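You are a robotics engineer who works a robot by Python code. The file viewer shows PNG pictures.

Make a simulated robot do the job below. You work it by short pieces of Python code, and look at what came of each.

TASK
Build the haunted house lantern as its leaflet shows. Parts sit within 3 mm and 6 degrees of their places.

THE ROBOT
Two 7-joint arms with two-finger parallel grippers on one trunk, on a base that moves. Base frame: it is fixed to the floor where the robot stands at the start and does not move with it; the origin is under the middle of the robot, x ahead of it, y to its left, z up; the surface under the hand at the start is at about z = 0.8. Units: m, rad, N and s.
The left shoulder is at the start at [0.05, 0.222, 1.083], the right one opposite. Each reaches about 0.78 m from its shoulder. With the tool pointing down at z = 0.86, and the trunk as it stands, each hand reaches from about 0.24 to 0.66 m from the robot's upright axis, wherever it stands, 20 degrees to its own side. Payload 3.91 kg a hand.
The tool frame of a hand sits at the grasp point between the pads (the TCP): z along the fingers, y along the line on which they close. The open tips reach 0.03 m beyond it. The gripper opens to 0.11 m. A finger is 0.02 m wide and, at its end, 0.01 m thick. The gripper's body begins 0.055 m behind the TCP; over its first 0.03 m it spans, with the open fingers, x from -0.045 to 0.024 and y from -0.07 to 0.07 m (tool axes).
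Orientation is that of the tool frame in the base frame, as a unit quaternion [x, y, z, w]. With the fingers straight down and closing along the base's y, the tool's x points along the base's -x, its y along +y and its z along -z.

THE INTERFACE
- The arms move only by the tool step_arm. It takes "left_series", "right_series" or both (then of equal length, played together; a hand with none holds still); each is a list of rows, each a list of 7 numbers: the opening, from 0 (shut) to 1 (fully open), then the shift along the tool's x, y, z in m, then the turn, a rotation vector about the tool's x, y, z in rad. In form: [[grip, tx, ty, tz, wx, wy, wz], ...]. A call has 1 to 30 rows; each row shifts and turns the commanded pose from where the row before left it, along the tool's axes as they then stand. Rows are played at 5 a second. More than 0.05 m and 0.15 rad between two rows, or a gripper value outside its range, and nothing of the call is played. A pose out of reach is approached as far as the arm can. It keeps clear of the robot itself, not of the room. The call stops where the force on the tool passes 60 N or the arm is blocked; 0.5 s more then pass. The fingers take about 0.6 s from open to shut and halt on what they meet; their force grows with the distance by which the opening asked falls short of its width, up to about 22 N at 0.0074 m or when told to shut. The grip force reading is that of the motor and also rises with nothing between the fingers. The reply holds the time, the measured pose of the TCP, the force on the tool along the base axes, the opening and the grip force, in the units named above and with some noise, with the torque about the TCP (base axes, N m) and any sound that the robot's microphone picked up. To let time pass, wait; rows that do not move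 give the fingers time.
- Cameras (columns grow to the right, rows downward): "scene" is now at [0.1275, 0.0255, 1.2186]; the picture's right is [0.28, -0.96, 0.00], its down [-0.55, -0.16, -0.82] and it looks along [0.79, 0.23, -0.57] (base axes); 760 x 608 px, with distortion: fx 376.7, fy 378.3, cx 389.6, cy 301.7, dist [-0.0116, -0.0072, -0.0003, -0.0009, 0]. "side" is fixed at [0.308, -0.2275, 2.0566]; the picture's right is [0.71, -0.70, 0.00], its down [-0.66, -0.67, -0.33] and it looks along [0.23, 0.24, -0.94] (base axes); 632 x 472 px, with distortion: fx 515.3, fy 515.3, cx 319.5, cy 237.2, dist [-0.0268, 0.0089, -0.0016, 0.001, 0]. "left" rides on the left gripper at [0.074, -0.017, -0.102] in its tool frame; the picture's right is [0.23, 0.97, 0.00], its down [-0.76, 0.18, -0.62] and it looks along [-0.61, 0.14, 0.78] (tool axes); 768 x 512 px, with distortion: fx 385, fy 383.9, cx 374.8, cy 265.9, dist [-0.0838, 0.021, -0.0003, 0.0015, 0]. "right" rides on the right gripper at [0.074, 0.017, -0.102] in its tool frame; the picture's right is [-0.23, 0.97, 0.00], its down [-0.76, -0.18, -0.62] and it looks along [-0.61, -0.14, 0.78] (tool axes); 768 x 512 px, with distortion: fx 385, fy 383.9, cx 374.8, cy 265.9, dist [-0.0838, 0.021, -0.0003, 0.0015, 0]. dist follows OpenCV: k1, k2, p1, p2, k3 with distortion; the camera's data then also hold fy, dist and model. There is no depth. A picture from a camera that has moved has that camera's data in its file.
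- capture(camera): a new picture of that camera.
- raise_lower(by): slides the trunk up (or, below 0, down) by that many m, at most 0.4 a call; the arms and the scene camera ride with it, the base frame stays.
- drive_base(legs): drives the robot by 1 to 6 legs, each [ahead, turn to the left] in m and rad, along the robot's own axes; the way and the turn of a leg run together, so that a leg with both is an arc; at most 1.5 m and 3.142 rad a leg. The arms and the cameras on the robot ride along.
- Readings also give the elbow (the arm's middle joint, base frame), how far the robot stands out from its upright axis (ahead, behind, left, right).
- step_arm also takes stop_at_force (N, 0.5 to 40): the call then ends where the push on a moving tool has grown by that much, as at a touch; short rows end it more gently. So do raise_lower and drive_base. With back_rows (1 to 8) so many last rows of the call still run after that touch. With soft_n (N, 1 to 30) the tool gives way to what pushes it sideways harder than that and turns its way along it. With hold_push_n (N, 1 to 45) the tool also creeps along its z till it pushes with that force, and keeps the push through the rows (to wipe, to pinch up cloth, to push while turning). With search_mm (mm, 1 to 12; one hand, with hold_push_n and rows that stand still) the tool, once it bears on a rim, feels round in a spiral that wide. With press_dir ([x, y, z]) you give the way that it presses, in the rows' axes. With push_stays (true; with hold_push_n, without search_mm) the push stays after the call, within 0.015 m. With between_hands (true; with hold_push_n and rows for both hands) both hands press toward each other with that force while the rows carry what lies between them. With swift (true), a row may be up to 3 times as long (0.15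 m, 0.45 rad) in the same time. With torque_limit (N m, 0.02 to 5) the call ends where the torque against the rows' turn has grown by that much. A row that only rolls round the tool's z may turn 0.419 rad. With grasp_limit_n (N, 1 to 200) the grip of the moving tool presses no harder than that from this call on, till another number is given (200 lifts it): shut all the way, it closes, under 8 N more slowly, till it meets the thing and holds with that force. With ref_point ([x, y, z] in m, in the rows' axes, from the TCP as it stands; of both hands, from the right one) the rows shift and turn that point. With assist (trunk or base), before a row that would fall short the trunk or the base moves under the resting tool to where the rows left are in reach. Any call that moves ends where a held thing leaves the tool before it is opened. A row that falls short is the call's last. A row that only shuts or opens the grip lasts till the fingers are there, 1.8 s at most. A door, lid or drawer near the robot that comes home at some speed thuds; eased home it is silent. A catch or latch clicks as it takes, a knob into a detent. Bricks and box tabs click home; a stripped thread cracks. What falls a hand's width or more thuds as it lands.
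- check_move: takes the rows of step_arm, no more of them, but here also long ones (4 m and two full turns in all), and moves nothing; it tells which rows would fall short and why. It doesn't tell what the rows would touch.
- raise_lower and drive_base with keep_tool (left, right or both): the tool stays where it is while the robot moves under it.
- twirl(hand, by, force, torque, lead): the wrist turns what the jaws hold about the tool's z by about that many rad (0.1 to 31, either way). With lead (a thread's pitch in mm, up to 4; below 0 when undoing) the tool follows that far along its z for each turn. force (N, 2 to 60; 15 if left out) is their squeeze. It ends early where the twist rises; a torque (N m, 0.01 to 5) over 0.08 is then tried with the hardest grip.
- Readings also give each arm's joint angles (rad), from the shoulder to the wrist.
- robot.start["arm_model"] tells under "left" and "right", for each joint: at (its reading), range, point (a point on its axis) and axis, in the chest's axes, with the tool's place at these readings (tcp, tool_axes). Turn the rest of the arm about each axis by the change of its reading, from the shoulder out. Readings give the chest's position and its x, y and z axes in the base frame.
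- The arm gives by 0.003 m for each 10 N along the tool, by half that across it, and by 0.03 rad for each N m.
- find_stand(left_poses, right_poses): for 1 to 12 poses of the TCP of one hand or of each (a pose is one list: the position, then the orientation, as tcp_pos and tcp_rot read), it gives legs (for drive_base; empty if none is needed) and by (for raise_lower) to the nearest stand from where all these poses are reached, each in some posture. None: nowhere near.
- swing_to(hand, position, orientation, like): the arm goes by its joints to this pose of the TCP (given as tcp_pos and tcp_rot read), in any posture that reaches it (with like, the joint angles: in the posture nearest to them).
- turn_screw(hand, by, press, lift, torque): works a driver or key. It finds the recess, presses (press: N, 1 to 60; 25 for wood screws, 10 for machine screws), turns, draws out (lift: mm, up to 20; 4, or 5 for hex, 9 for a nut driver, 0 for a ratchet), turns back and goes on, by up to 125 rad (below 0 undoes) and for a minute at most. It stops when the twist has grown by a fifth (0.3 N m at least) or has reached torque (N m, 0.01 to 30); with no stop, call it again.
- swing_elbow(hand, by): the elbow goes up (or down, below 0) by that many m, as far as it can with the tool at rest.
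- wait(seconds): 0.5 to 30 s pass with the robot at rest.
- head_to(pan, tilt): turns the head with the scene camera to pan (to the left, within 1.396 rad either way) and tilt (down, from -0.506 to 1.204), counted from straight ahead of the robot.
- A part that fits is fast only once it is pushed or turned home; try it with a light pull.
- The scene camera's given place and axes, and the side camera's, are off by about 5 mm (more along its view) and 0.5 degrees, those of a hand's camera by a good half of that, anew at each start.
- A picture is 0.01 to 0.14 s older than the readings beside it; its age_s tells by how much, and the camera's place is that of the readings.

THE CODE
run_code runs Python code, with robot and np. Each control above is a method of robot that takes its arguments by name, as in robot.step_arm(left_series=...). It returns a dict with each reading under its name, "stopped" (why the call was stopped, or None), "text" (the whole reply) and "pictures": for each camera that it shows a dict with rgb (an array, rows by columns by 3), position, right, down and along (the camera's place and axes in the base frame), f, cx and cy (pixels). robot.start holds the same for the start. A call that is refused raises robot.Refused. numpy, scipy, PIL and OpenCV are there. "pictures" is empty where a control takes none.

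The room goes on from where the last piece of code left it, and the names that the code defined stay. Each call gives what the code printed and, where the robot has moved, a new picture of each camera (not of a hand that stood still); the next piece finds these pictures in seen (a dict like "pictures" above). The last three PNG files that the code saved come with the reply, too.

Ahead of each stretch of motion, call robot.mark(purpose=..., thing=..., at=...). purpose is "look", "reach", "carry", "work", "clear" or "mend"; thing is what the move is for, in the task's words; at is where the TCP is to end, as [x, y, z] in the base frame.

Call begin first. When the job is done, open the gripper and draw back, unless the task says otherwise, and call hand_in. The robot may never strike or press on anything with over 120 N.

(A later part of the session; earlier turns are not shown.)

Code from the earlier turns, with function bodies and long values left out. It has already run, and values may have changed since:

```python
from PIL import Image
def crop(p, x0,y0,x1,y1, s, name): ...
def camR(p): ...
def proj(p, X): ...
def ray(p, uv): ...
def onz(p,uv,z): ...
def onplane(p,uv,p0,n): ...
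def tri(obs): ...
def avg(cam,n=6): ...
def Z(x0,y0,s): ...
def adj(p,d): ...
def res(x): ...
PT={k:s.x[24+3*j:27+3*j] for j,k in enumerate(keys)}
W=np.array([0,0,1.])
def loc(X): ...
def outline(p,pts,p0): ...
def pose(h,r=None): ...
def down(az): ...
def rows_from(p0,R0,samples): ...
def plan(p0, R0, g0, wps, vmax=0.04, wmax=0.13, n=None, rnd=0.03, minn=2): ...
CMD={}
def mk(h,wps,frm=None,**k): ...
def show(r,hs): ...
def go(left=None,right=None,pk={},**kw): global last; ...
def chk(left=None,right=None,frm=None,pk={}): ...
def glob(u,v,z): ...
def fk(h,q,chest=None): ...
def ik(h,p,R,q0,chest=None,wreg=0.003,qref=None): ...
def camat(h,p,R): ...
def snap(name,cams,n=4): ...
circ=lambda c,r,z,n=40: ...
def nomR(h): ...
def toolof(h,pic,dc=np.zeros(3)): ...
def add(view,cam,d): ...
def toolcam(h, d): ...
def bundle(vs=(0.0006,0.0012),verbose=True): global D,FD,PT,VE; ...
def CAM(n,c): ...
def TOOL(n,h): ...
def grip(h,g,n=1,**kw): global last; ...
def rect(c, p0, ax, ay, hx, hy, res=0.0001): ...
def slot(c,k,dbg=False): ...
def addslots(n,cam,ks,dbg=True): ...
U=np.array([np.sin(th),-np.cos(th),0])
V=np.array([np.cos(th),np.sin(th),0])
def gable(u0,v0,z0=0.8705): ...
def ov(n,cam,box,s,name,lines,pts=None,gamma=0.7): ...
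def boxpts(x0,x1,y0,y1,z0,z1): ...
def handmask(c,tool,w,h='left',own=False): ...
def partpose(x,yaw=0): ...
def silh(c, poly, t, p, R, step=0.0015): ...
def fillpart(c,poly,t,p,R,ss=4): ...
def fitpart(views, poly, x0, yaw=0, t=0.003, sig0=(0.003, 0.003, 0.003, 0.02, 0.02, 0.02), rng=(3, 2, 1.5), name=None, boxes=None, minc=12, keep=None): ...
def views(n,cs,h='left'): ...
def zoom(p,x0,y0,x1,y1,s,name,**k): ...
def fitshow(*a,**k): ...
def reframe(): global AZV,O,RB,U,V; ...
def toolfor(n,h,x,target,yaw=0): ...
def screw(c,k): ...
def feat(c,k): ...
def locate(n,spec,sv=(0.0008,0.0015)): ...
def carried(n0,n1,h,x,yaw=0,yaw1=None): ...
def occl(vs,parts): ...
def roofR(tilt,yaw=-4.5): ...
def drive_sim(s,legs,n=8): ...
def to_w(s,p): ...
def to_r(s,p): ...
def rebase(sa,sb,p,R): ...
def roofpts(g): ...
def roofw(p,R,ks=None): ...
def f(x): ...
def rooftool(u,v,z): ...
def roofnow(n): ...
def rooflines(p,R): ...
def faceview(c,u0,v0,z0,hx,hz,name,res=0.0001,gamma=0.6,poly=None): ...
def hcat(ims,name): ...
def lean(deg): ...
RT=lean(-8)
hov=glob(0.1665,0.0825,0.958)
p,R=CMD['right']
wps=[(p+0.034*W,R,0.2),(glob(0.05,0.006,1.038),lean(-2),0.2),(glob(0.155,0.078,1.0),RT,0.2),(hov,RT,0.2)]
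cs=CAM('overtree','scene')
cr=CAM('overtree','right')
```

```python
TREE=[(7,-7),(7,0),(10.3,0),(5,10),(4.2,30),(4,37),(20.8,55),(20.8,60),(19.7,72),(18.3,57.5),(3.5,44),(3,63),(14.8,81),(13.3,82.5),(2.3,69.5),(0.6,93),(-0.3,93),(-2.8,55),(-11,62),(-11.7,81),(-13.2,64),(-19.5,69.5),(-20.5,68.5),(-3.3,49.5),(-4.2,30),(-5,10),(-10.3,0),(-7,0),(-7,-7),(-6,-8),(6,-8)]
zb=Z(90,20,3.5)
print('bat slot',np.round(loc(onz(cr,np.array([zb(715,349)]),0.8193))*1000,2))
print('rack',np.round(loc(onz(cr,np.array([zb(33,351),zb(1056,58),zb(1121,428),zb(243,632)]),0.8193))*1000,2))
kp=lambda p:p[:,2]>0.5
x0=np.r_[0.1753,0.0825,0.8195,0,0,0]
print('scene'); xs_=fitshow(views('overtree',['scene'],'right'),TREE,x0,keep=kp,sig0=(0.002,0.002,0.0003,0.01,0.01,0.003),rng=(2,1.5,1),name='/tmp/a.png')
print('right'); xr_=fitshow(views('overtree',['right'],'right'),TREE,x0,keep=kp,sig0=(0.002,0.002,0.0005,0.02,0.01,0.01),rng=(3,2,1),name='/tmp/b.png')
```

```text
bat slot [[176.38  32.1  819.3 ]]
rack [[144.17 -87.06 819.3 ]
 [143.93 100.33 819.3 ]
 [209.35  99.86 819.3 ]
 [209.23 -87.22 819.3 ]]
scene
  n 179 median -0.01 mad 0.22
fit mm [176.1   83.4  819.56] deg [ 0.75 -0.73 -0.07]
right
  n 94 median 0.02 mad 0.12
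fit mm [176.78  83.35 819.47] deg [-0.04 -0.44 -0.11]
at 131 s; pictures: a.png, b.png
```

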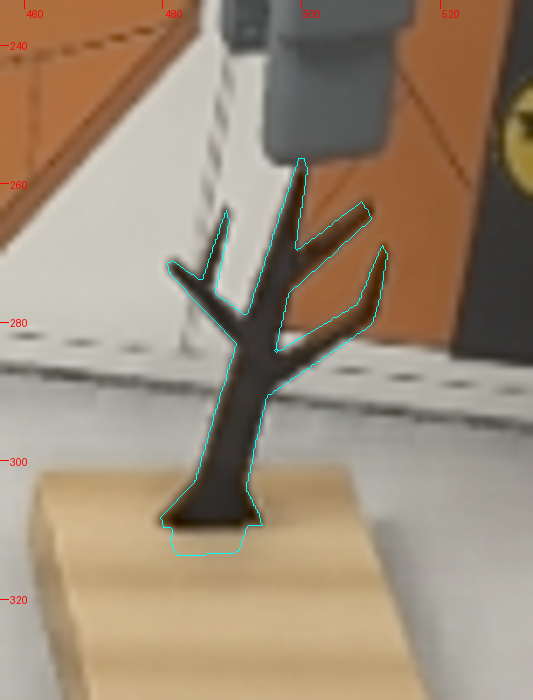

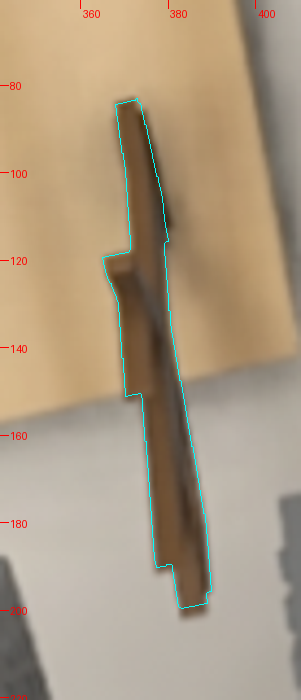

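```python
xtree=xr_.copy()
p,R=TOOL('overtree','right'); CMD['right']=(p,R)
gp=glob(0.1745,0.0833,0.8945)
robot.mark(purpose='reach',thing='tree',at=gp.tolist())
go(right=[(gp,RT,0.15)],pk=dict(vmax=0.015,rnd=0))
snap('attree',['right','scene'])
cr=CAM('attree','right'); cs=CAM('attree','scene')
print(np.round(loc(TOOL('attree','right')[0])[0]*1000,2))
x1=fitshow(views('attree',['right'],'right'),TREE,xtree,keep=kp,sig0=(0.002,0.002,0.0005,0.01,0.01,0.01),rng=(3,2,1),name='/tmp/a.png')
zoom(cr,300,90,470,290,4.5,'/tmp/b.png',gamma=0.7,step=20)
```

```text
right pos [ 0.6472 -0.0869  0.8953] loc [172.8  81.5 895.3] az 111.13 z [ 0.0554 -0.1274 -0.9903] w 0.0165 gf 0.1 F [-0.2, 0.1, -0.3]  T [0.0, -0.02, 0.01] q [1.653, 0.543, -1.682, 1.506, -1.58, 1.618, -0.59]
t 133.2 stopped None chest [0.1265, -0.1272, 1.0812] ["right joints allow a turn about the tool's z of: [3.491, -2.269]"]
right cam in tool [ 0.0727  0.0171 -0.1007] [-0.6065 -0.1413  0.7825] fk-reading [ 0.0007 -0.0004  0.0004]
[174.15  81.59 894.11]
  n 103 median 0.1 mad 0.12
fit mm [177.36  82.45 819.41] deg [ 0.   -1.13 -0.19]
at 133 s; pictures: scene, right, side, a.png, b.png
```

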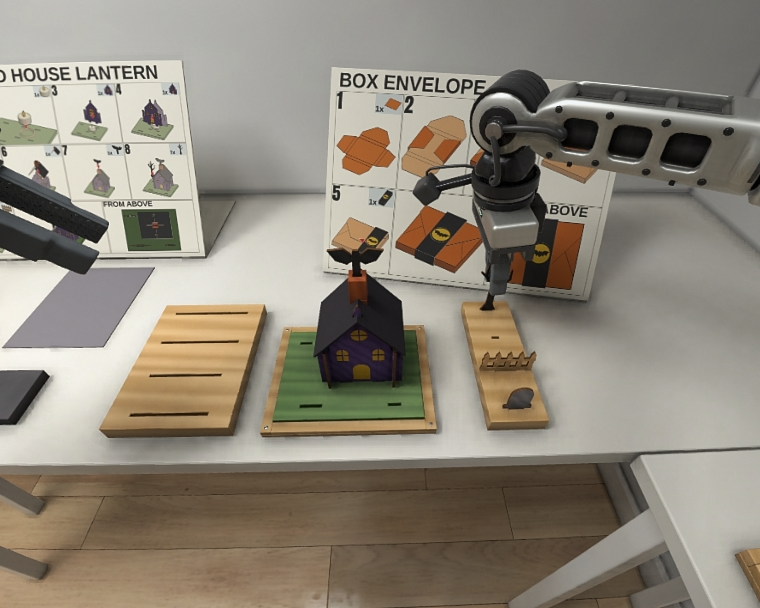

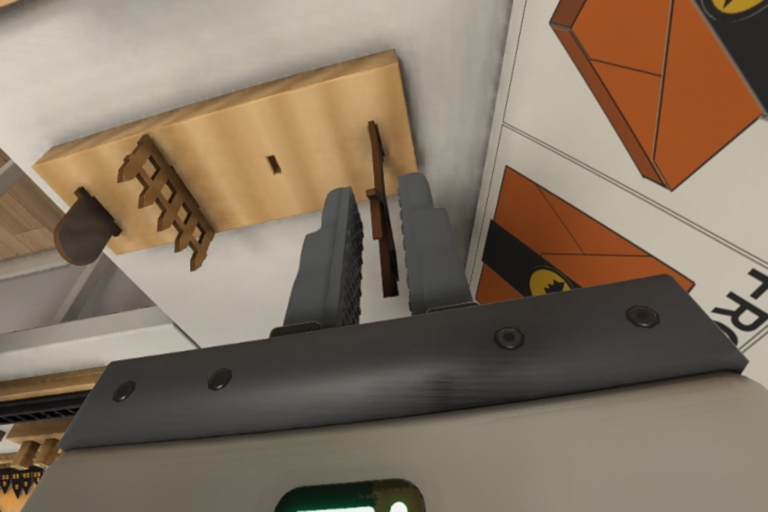

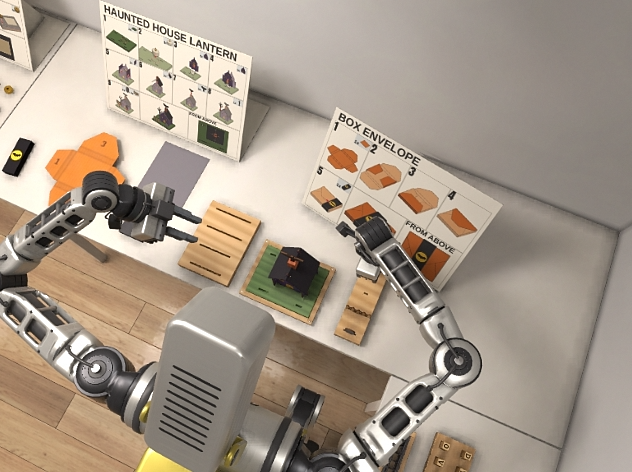

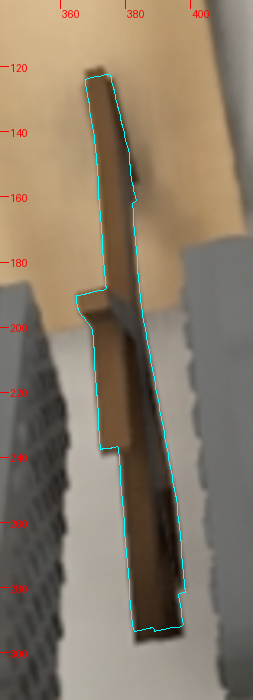

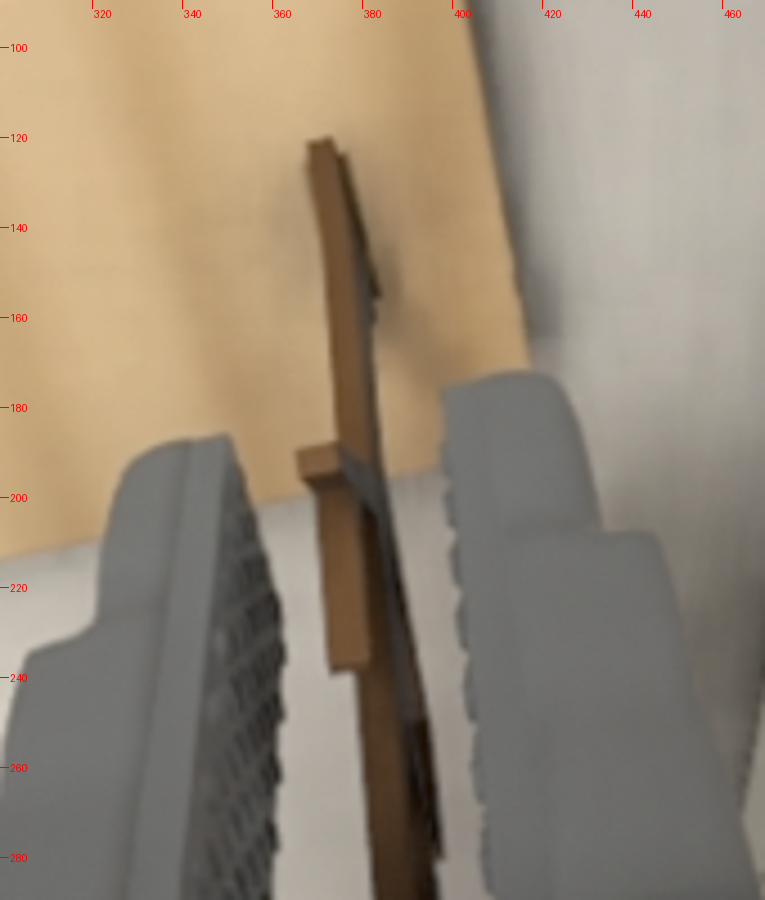

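```python
p,R=TOOL('attree','right'); CMD['right']=(p,R)
go(right=[(p+0.0008*V,R,0.06)],pk=dict(vmax=0.01,rnd=0))
grip('right',0.0)
snap('griptree',['right','scene'])
cr=CAM('griptree','right'); cs=CAM('griptree','scene')
print(np.round(loc(TOOL('griptree','right')[0])[0]*1000,2))
zoom(cr,300,90,470,290,4.5,'/tmp/b.png',gamma=0.7,step=20)
zoom(cs,455,225,555,325,9,'/tmp/a.png',gamma=0.6,step=10)
```

```text
right pos [ 0.6478 -0.087   0.8965] loc [173.1  82.  896.5] az 111.13 z [ 0.0554 -0.1274 -0.9903] w 0.0072 gf 0.2 F [0.2, -0.1, -1.8]  T [-0.02, -0.02, 0.01] q [1.653, 0.541, -1.682, 1.501, -1.58, 1.618, -0.595]
t 133.8 stopped None chest [0.1265, -0.1272, 1.0812] ["right joints allow a turn about the tool's z of: [3.491, -2.269]"]
right pos [ 0.6476 -0.0871  0.8965] loc [173.1  81.8 896.5] az 111.13 z [ 0.0554 -0.1274 -0.9903] w 0.003 gf 22.2 F [-0.1, -0.3, -1.0] [-0.21, -0.04, 0.02] T [0.02, 0.04, -0.02] q [1.653, 0.541, -1.682, 1.501, -1.578, 1.618, -0.595]
t 134.4 stopped None chest [0.1265, -0.1272, 1.0812] ["right joints allow a turn about the tool's z of: [3.491, -2.269]"]
right cam in tool [ 0.0735  0.0181 -0.1008] [-0.6072 -0.1433  0.7815] fk-reading [ 0.0008  0.0003 -0.0007]
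[173.75  82.59 895.43]
at 134 s; pictures: scene, right, side, b.png, a.png
```

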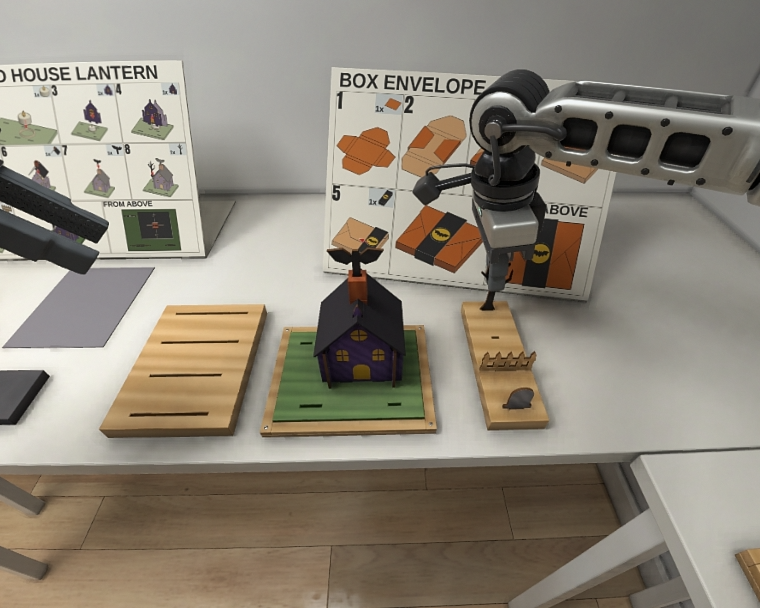

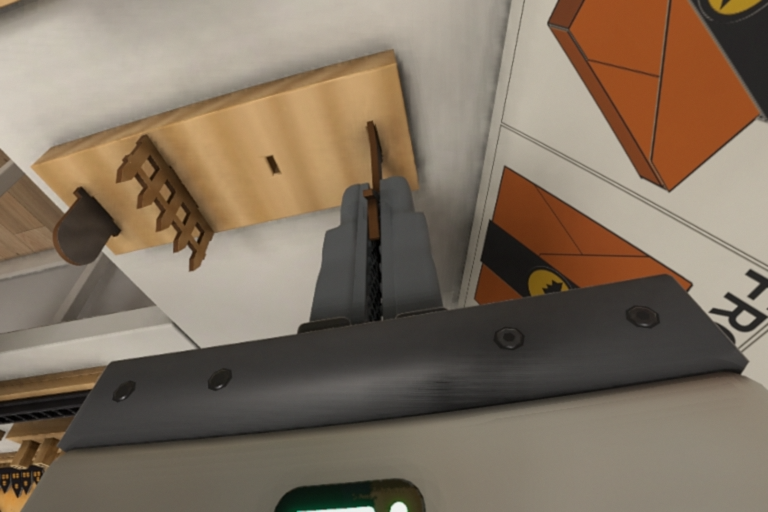

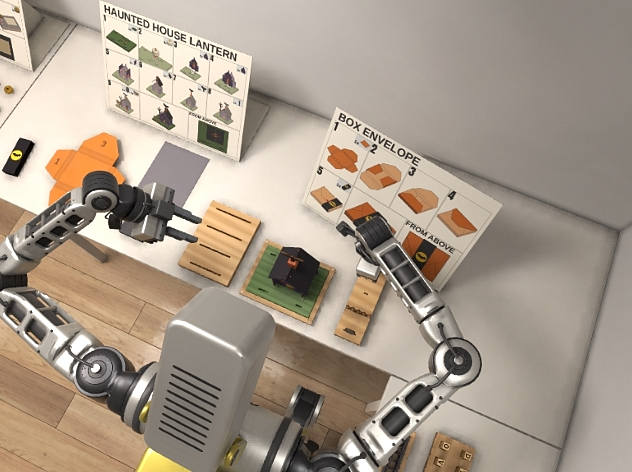

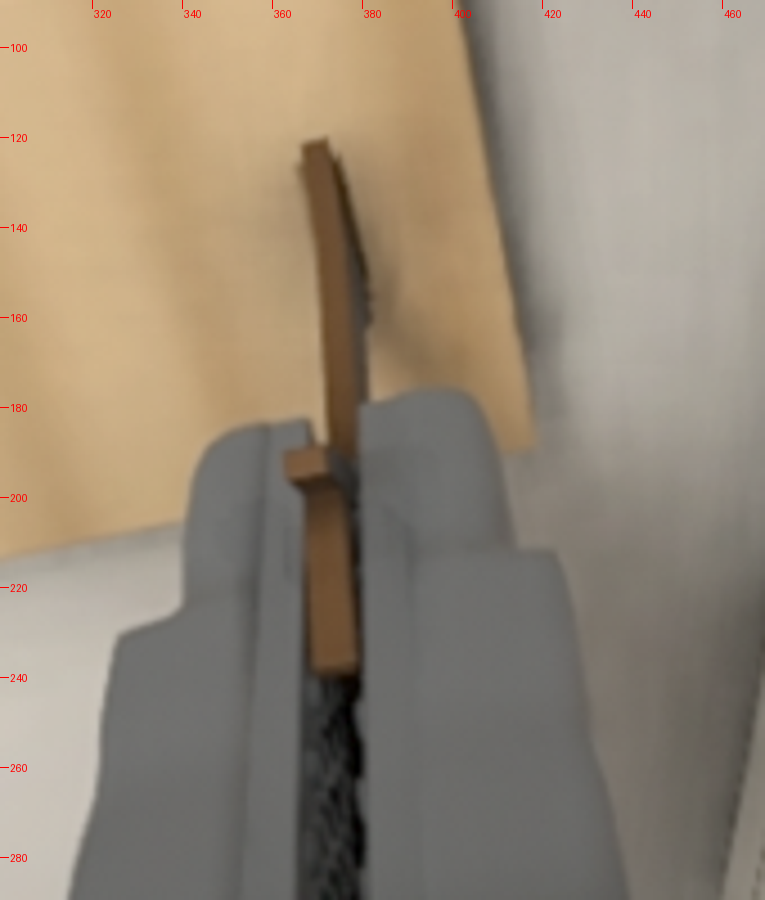

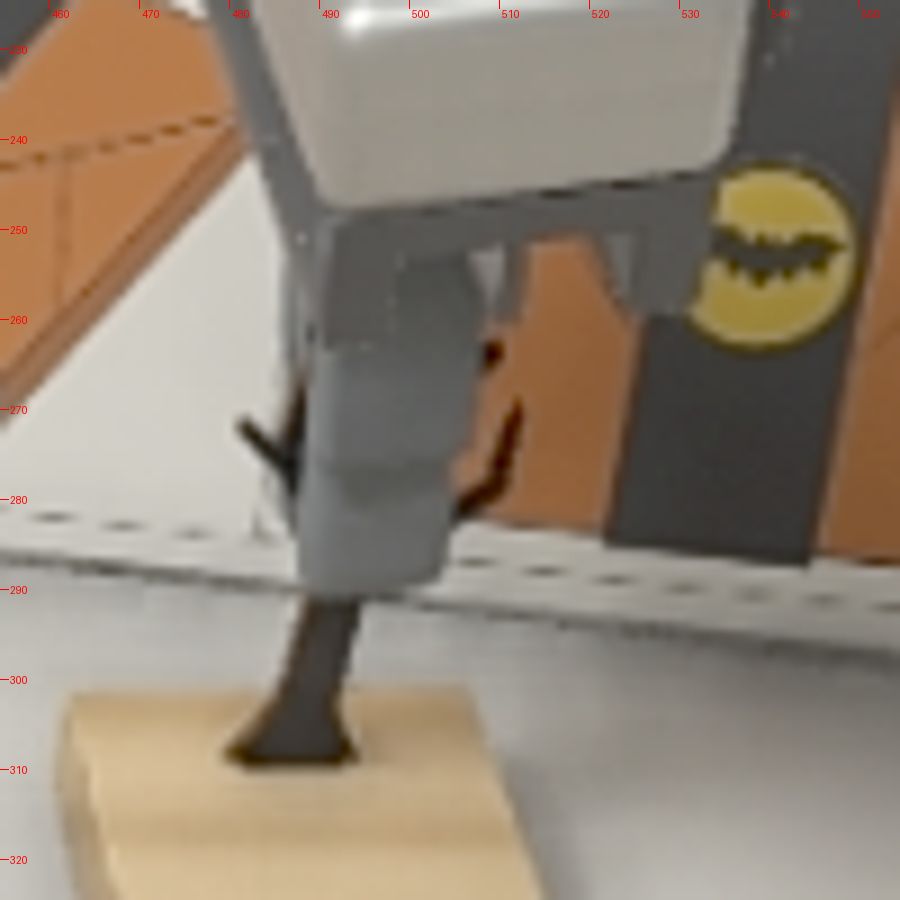

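```python
p,R=TOOL('griptree','right'); CMD['right']=(p,R)
xtree=np.r_[loc(p)[0][0]+0.0027,loc(p)[0][1],0.8194,0,0,0]
pt,Rt=toolfor('griptree','right',xtree,np.r_[-0.0749-0.0012,0.0299,0.8155+0.015])
print(np.round(loc(pt)[0]*1000,1))
robot.mark(purpose='carry',thing='tree',at=(pt-0.015*W).tolist())
wps=[(p+0.030*W,R,0.0),(glob(0.12,0.085,0.955),Rt,0.0),(glob(-0.075,0.085,0.955),Rt,0.0),(glob(-0.084,0.036,0.932),Rt,0.0),(pt,Rt,0.0)]
chk(right=wps)
go(right=wps,pk=dict(vmax=0.025,rnd=0.015))
snap('treeover',['left','right','scene'])
for c in ['left','right','scene']:
    cc=CAM('treeover',c)
    print(c,{k:np.round(proj(cc,PT[k][None])[0]).tolist() for k in ['tree','fence','tomb','sNL','sNR','sFL','sFR']})
Image.fromarray(np.clip(CAM('treeover','left')['rgb'],0,255).astype(np.uint8)).save('/tmp/c.png')
cr=CAM('treeover','right'); cs=CAM('treeover','scene')
zoom(cr,320,70,440,220,6,'/tmp/b.png',gamma=0.7,step=20)
zoom(cs,265,265,345,355,10,'/tmp/a.png',gamma=0.6,step=10)
```

```text
[-78.8  29.9 906.5]
right 11 every row is in reach
right pos [0.5083 0.128  0.9067] loc [-77.9  30.2 906.7] az 110.97 z [ 0.0552 -0.1275 -0.9903] w 0.003 gf 21.3 F [0.1, 0.2, 0.3]  T [0.01, -0.03, 0.02] q [1.679, -0.178, -1.665, 1.07, -1.471, 1.653, -0.309]
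t 138.2 stopped None chest [0.1256, -0.1264, 1.0772] ["right joints allow a turn about the tool's z of: [3.316, -2.618]"]
left cam in tool [ 0.0738 -0.0163 -0.1018] [-0.6055  0.1415  0.7831] fk-reading [-0.0006  0.0003 -0.0005]
right cam in tool [ 0.0738  0.0174 -0.1024] [-0.6067 -0.142   0.7822] fk-reading [-0.      0.0002  0.0009]
left {'tree': [414.0, 45.0], 'fence': [309.0, 8.0], 'tomb': [282.0, 71.0], 'sNL': [299.0, -56.0], 'sNR': [254.0, 79.0], 'sFL': [460.0, 34.0], 'sFR': [367.0, 124.0]}
right {'tree': [372.0, 126.0], 'fence': [222.0, 191.0], 'tomb': [286.0, 293.0], 'sNL': [139.0, 125.0], 'sNR': [278.0, 324.0], 'sFL': [413.0, 49.0], 'sFR': [449.0, 295.0]}
scene {'tree': [306.0, 340.0], 'fence': [310.0, 403.0], 'tomb': [394.0, 401.0], 'sNL': [264.0, 425.0], 'sNR': [430.0, 421.0], 'sFL': [286.0, 327.0], 'sFR': [419.0, 325.0]}
at 138 s; pictures: scene, right, side, c.png, b.png, a.png
```

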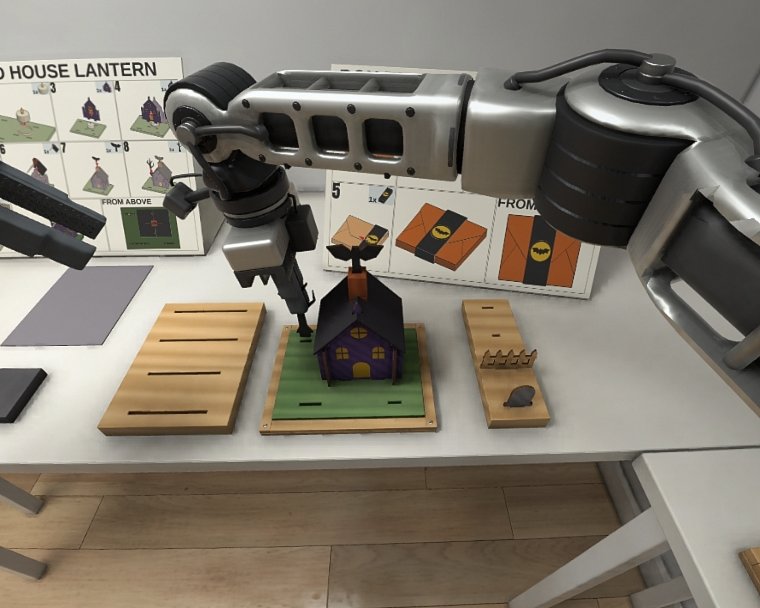

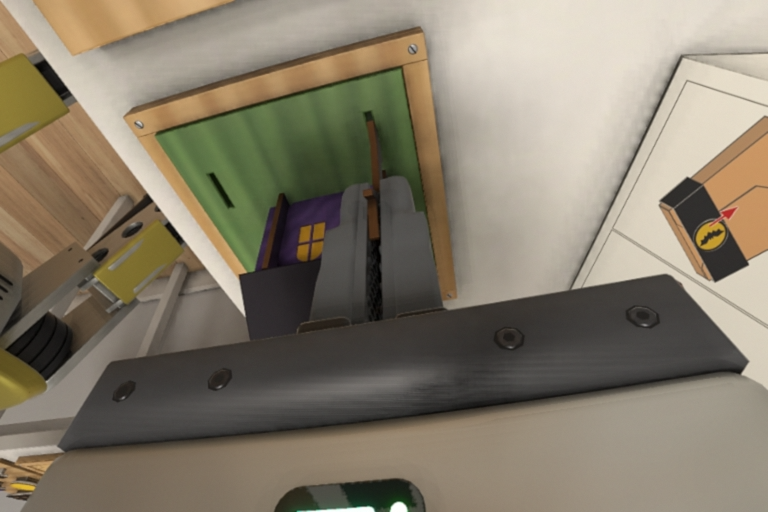

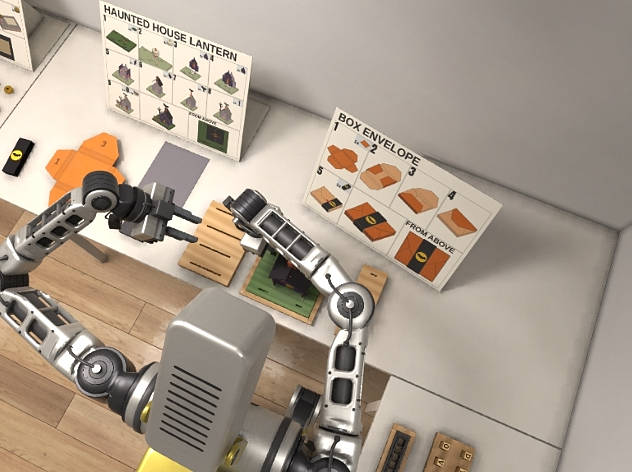

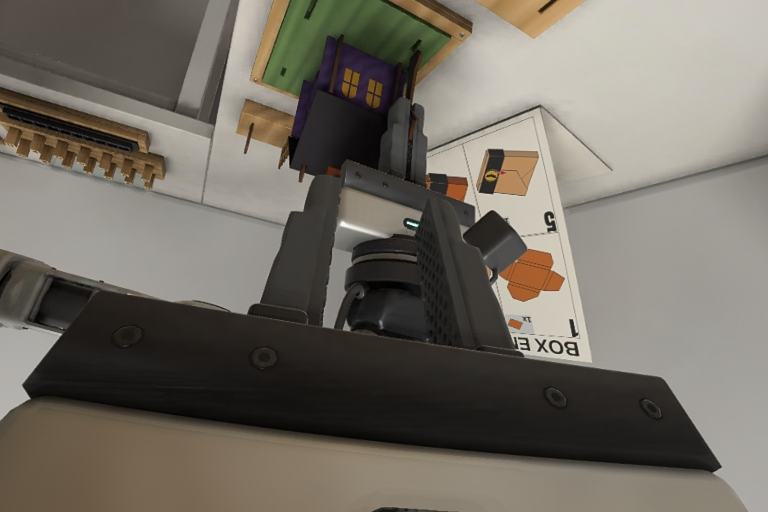

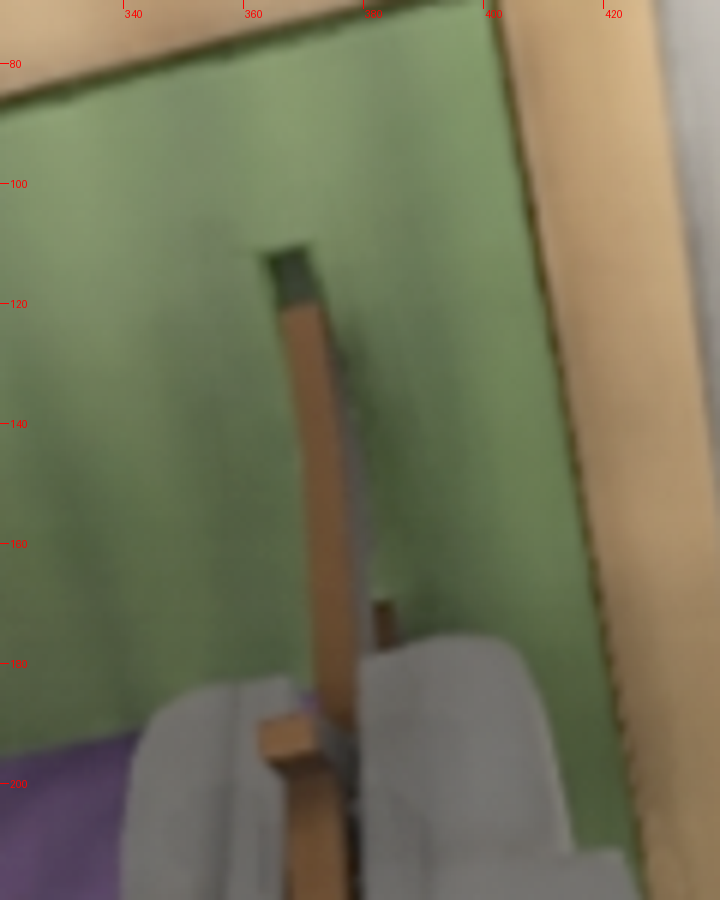

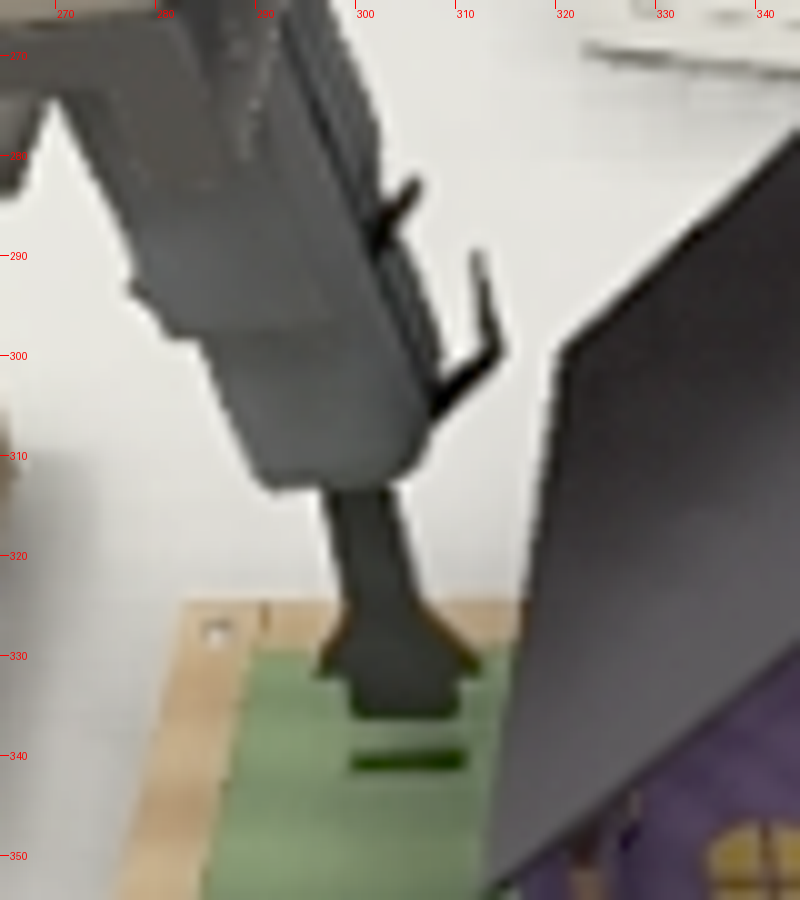

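```python
locate('treeover',{'scene':['fence','tomb','sNL','sNR','sFL'],'left':['tomb','sNR','sFL'],'right':['fence','sNL','sFL']})
xt=carried('griptree','treeover','right',xtree); print(np.round(xt[:3]*1000,2),np.round(np.degrees(xt[3:]),2))
cs=CAM('treeover','scene'); cr=CAM('treeover','right'); cl=CAM('treeover','left')
zs=Z(265,265,10); zr=Z(320,70,6)
print('slot scene',np.round(loc(onz(cs,np.array([zs(349,761),zs(467,758)]),0.8149))*1000,2))
print('tab scene',np.round(loc(onplane(cs,np.array([zs(349,700),zs(461,698),zs(405,718),zs(314,676),zs(483,674)]),glob(0,0.0284,0.83),V))*1000,2))
print('slot end right',np.round(loc(onz(cr,np.array([zr(260,253),zr(311,243)]),0.8155))*1000,2))
xf=fitshow(views('treeover',['scene','right','left'],'right'),TREE,xt,sig0=(0.002,0.002,0.002,0.005,0.005,0.005),rng=(2,1.5,1),name='/tmp/a.png')
zoom(cl,385,20,445,110,9,'/tmp/b.png',gamma=0.6,step=10)
```

```text
scene [-0.1 -0.4  0.2  0.8 -0.2  0.3] res {'fence': 0.17, 'tomb': 0.18, 'sNL': 0.1, 'sNR': 0.37, 'sFL': 0.27}
left [-0.8 -0.3  0.3  0.3 -0.9 -0. ] res {'tomb': 0.35, 'sNR': 0.43, 'sFL': 0.28}
right [ 0.4  0.2 -0.1 -0.   0.5 -0.5] res {'fence': 0.3, 'sNL': 0.5, 'sFL': 0.07}
[-74.93  30.94 831.37] [ 0.03  0.05 -0.03]
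slot scene [[-83.36  30.62 814.9 ]
 [-67.98  30.82 814.9 ]]
tab scene [[-80.76  28.4  829.5 ]
 [-66.48  28.4  829.56]
 [-74.16  28.4  825.84]
 [-84.45  28.4  834.2 ]
 [-63.07  28.4  834.1 ]]
slot end right [[-83.34  27.78 815.5 ]
 [-83.16  32.04 815.5 ]]
  n 54 median 0.01 mad 0.13
  n 20 median -0.06 mad 0.12
  n 40 median -0.11 mad 0.14
fit mm [-74.55  31.05 832.32] deg [ 0.04 -0.09 -0.05]
at 138 s; pictures: a.png, b.png
```

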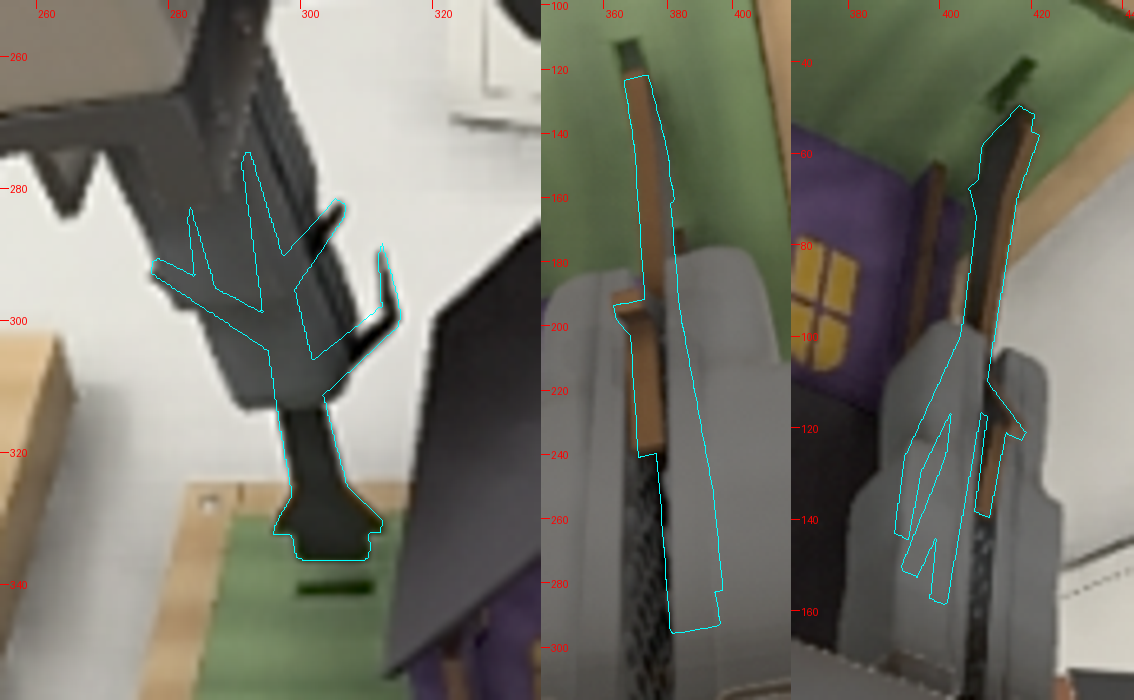

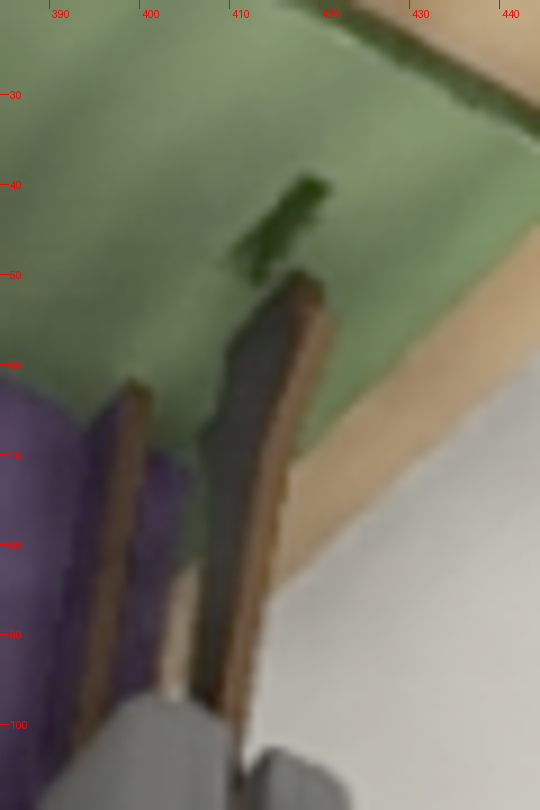

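```python
slot(cs,'tree',dbg=True); slot(cl,'tree',dbg=True)
p,R=TOOL('treeover','right'); CMD['right']=(p,R)
tgt=p-0.0009*U-0.0011*V-0.0065*W
go(right=[(tgt,R,0.0)],pk=dict(vmax=0.003,rnd=0))
snap('treenear',['left','right','scene'])
locate('treenear',{'scene':['fence','tomb','sNL','sNR','sFL'],'left':['tomb','sNR','sFL'],'right':['fence','sNL','sFL']})
xt=carried('treeover','treenear','right',xf); print(np.round(xt[:3]*1000,2),np.round(np.degrees(xt[3:]),2))
xf2=fitshow(views('treenear',['scene','right','left'],'right'),TREE,xt,keep=lambda p:p[:,2]>-6,sig0=(0.001,0.001,0.001,0.003,0.003,0.003),rng=(1.5,1),name='/tmp/c.png')
cs=CAM('treenear','scene'); cr=CAM('treenear','right'); cl=CAM('treenear','left')
zoom(cr,345,100,400,160,12,'/tmp/b.png',gamma=0.7,step=20)
zoom(cs,280,310,330,355,15,'/tmp/a.png',gamma=0.6,step=10)
```

```text
tree [14.58  4.93] [0.0003 0.0007 0.    ]
tree [17.96  8.35] [0.0034 0.0018 0.    ]
right pos [0.5078 0.1292 0.9009] loc [-79.2  30.2 900.9] az 111.14 z [ 0.0526 -0.1279 -0.9904] w 0.003 gf 21.7 F [0.0, 0.0, 1.4]  T [-0.03, 0.0, 0.0] q [1.667, -0.183, -1.674, 1.068, -1.477, 1.642, -0.305]
t 139.2 stopped None chest [0.1256, -0.1264, 1.0772] ["right joints allow a turn about the tool's z of: [3.316, -2.618]"]
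left cam in tool [ 0.0737 -0.0164 -0.1018] [-0.6056  0.1414  0.7832] fk-reading [-0.0006  0.0003 -0.0005]
right cam in tool [ 0.0743  0.016  -0.1013] [-0.6072 -0.1404  0.7821] fk-reading [-0.0008  0.0001 -0.0005]
scene [-0.1 -0.4  0.3  0.9 -0.1  0.3] res {'fence': 0.17, 'tomb': 0.17, 'sNL': 0.08, 'sNR': 0.31, 'sFL': 0.26}
left [-0.8 -0.3  0.2  0.3 -0.8 -0.1] res {'tomb': 0.34, 'sNR': 0.53, 'sFL': 0.25}
right [ 0.6  0.4 -0.   0.1  0.1  0.1] res {'fence': 0.13, 'sNL': 0.45, 'sFL': 0.13}
[-76.04  30.   825.38] [ 0.1  -0.11 -0.02]
  n 44 median 0.01 mad 0.12
  n 16 median -0.39 mad 0.39
  n 37 median -0.11 mad 0.13
fit mm [-75.88  30.1  825.62] deg [ 0.09 -0.17 -0.02]
at 139 s; pictures: scene, right, side, c.png, b.png, a.png
```

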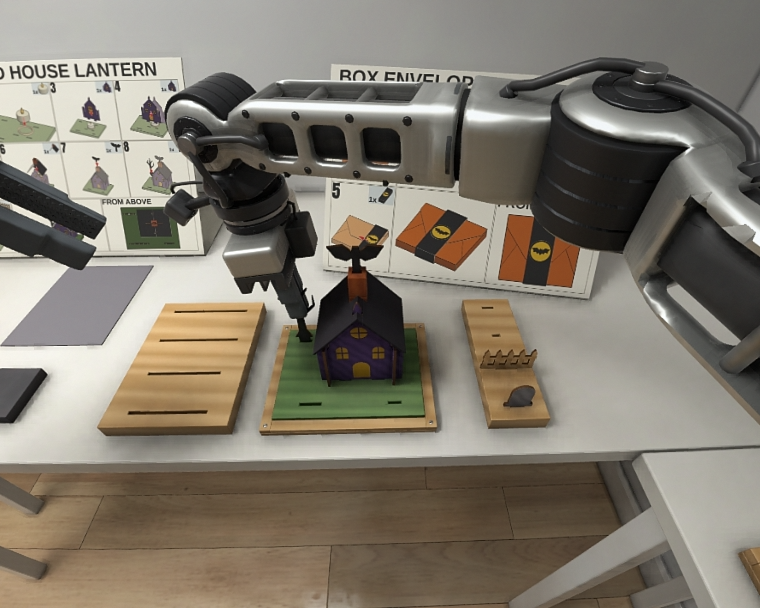

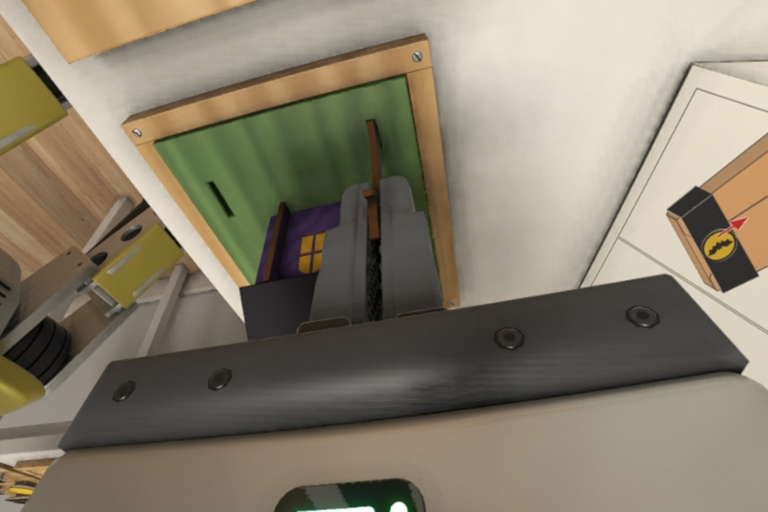

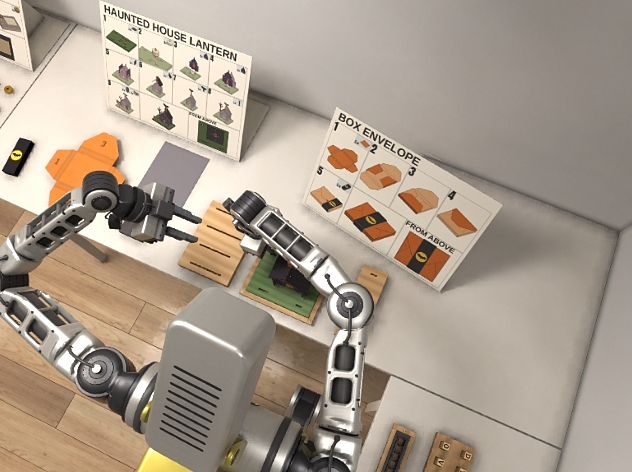

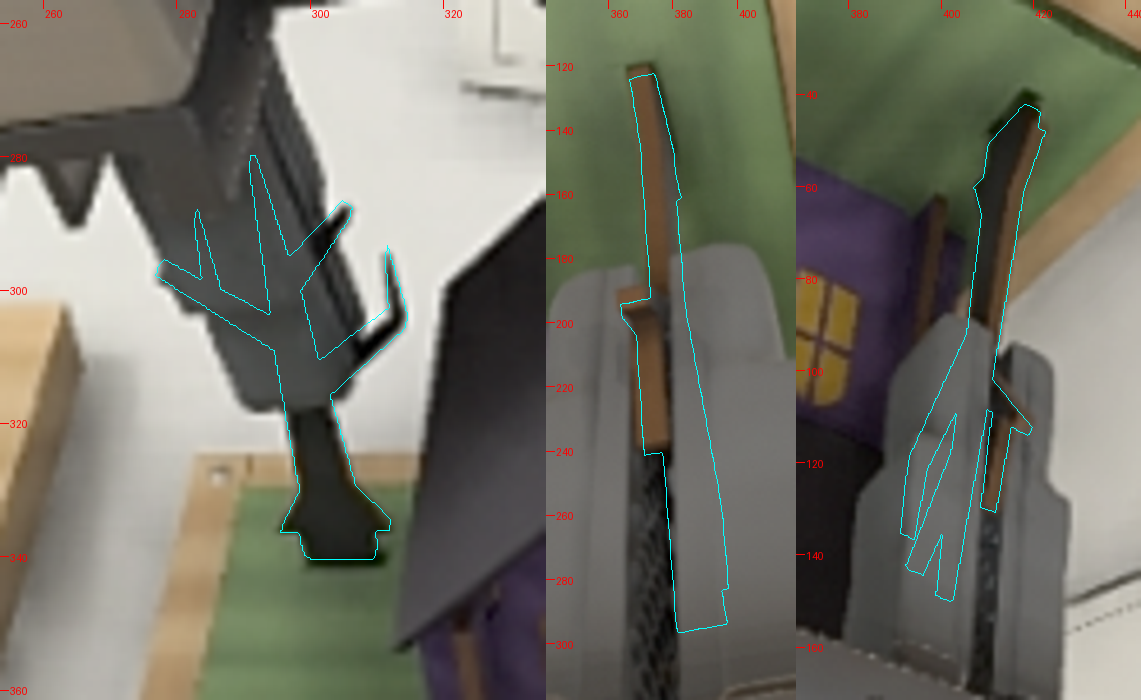

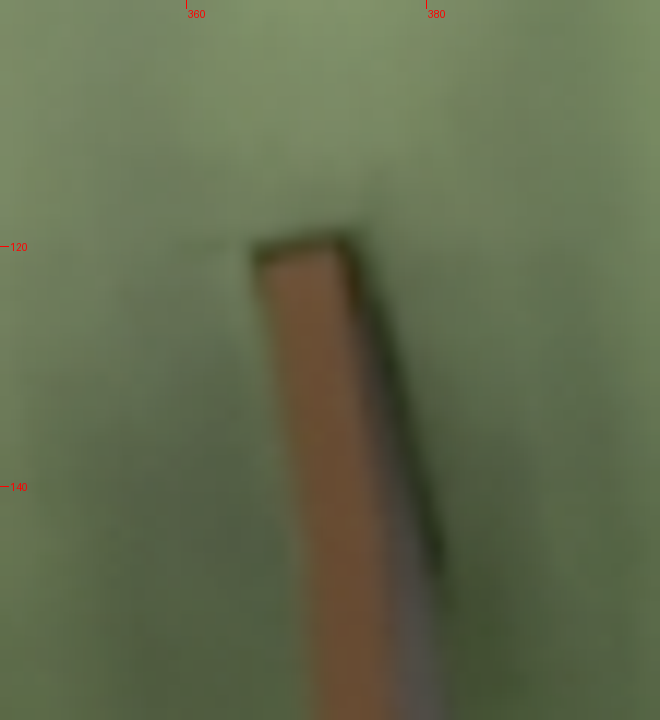

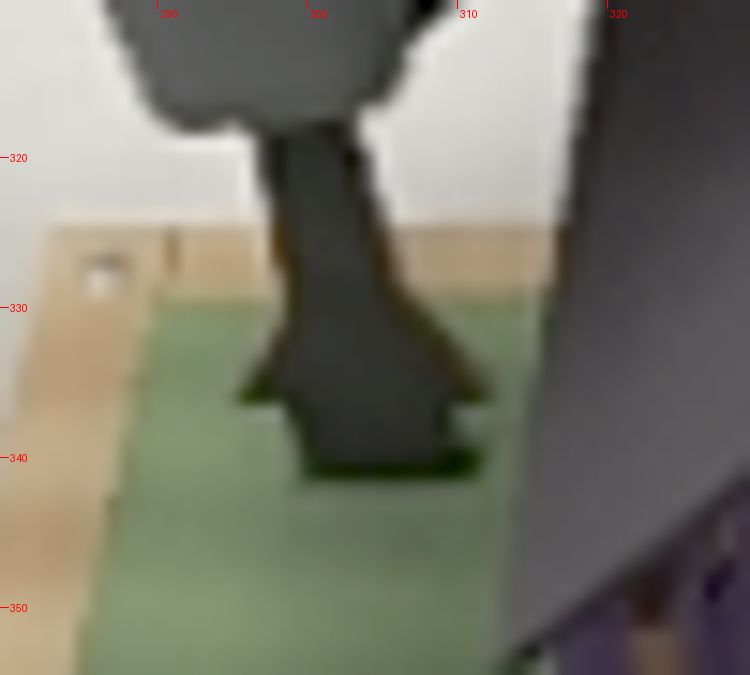

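```python
p,R=TOOL('treenear','right'); CMD['right']=(p,R)
p1=p+0.0008*U-0.0001*V-0.0015*W
go(right=[(p1,R,0.0),(p1-0.0125*W,R,0.0)],pk=dict(vmax=0.002,rnd=0),stop_at_force=6)
snap('treein',['left','right','scene'])
locate('treein',{'scene':['fence','tomb','sNL','sNR','sFL'],'left':['tomb','sNR','sFL'],'right':['fence','sNL','sFL']})
xt=carried('treenear','treein','right',xf2); print(np.round(xt[:3]*1000,2),np.round(np.degrees(xt[3:]),2))
xf3=fitshow(views('treein',['scene','right','left'],'right'),TREE,xt,keep=lambda p:p[:,2]>0.5,sig0=(0.001,0.001,0.001,0.005,0.005,0.003),rng=(1.5,1),name='/tmp/c.png')
cs=CAM('treein','scene'); cr=CAM('treein','right'); cl=CAM('treein','left')
zoom(cl,385,20,445,110,9,'/tmp/b.png',gamma=0.6,step=10)
zoom(cs,280,310,330,355,15,'/tmp/a.png',gamma=0.6,step=10)
```

```text
right pos [0.5073 0.1289 0.8907] loc [-79.1  29.6 890.7] az 111.13 z [ 0.057  -0.1285 -0.9901] w 0.003 gf 21.4 F [0.8, -0.9, -0.1]  T [-0.04, 0.0, -0.02] q [1.651, -0.183, -1.686, 1.073, -1.487, 1.628, -0.3]
t 141.4 stopped stopped in row 9 (right hand): the force on the tool changed by as much as was asked; the commanded pose now lies on the row's line, as far along as the tool got chest [0.1256, -0.1265, 1.0771] ["right joints allow a turn about the tool's z of: [3.316, -2.618]", "stopped in row 9 (right hand): the force on the tool changed by as much as was asked; the commanded pose now lies on the row's line, as far along as the tool got"]
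left cam in tool [ 0.0738 -0.0164 -0.1017] [-0.6054  0.1415  0.7833] fk-reading [-0.0006  0.0003 -0.0006]
right cam in tool [ 0.0733  0.0164 -0.1017] [-0.6053 -0.1417  0.7833] fk-reading [-0.001  -0.0002 -0.0001]
scene [-0.1 -0.5  0.1  0.9 -0.2  0.3] res {'fence': 0.16, 'tomb': 0.2, 'sNL': 0.13, 'sNR': 0.29, 'sFL': 0.24}
left [-0.7 -0.3  0.4  0.2 -0.7 -0.1] res {'tomb': 0.32, 'sNR': 0.45, 'sFL': 0.42}
right [ 0.3  0.4 -0.4  0.1 -0.3  0.6] res {'fence': 0.14, 'sNL': 0.76, 'sFL': 0.23}
[-75.38  29.53 816.05] [ 0.11 -0.14  0.06]
  n 34 median 0.11 mad 0.12
  n 14 median -0.17 mad 0.24
  n 30 median -0.25 mad 0.25
fit mm [-75.58  29.48 816.36] deg [ 0.11 -0.17  0.04]
at 141 s; pictures: scene, right, side, c.png, b.png, a.png
```

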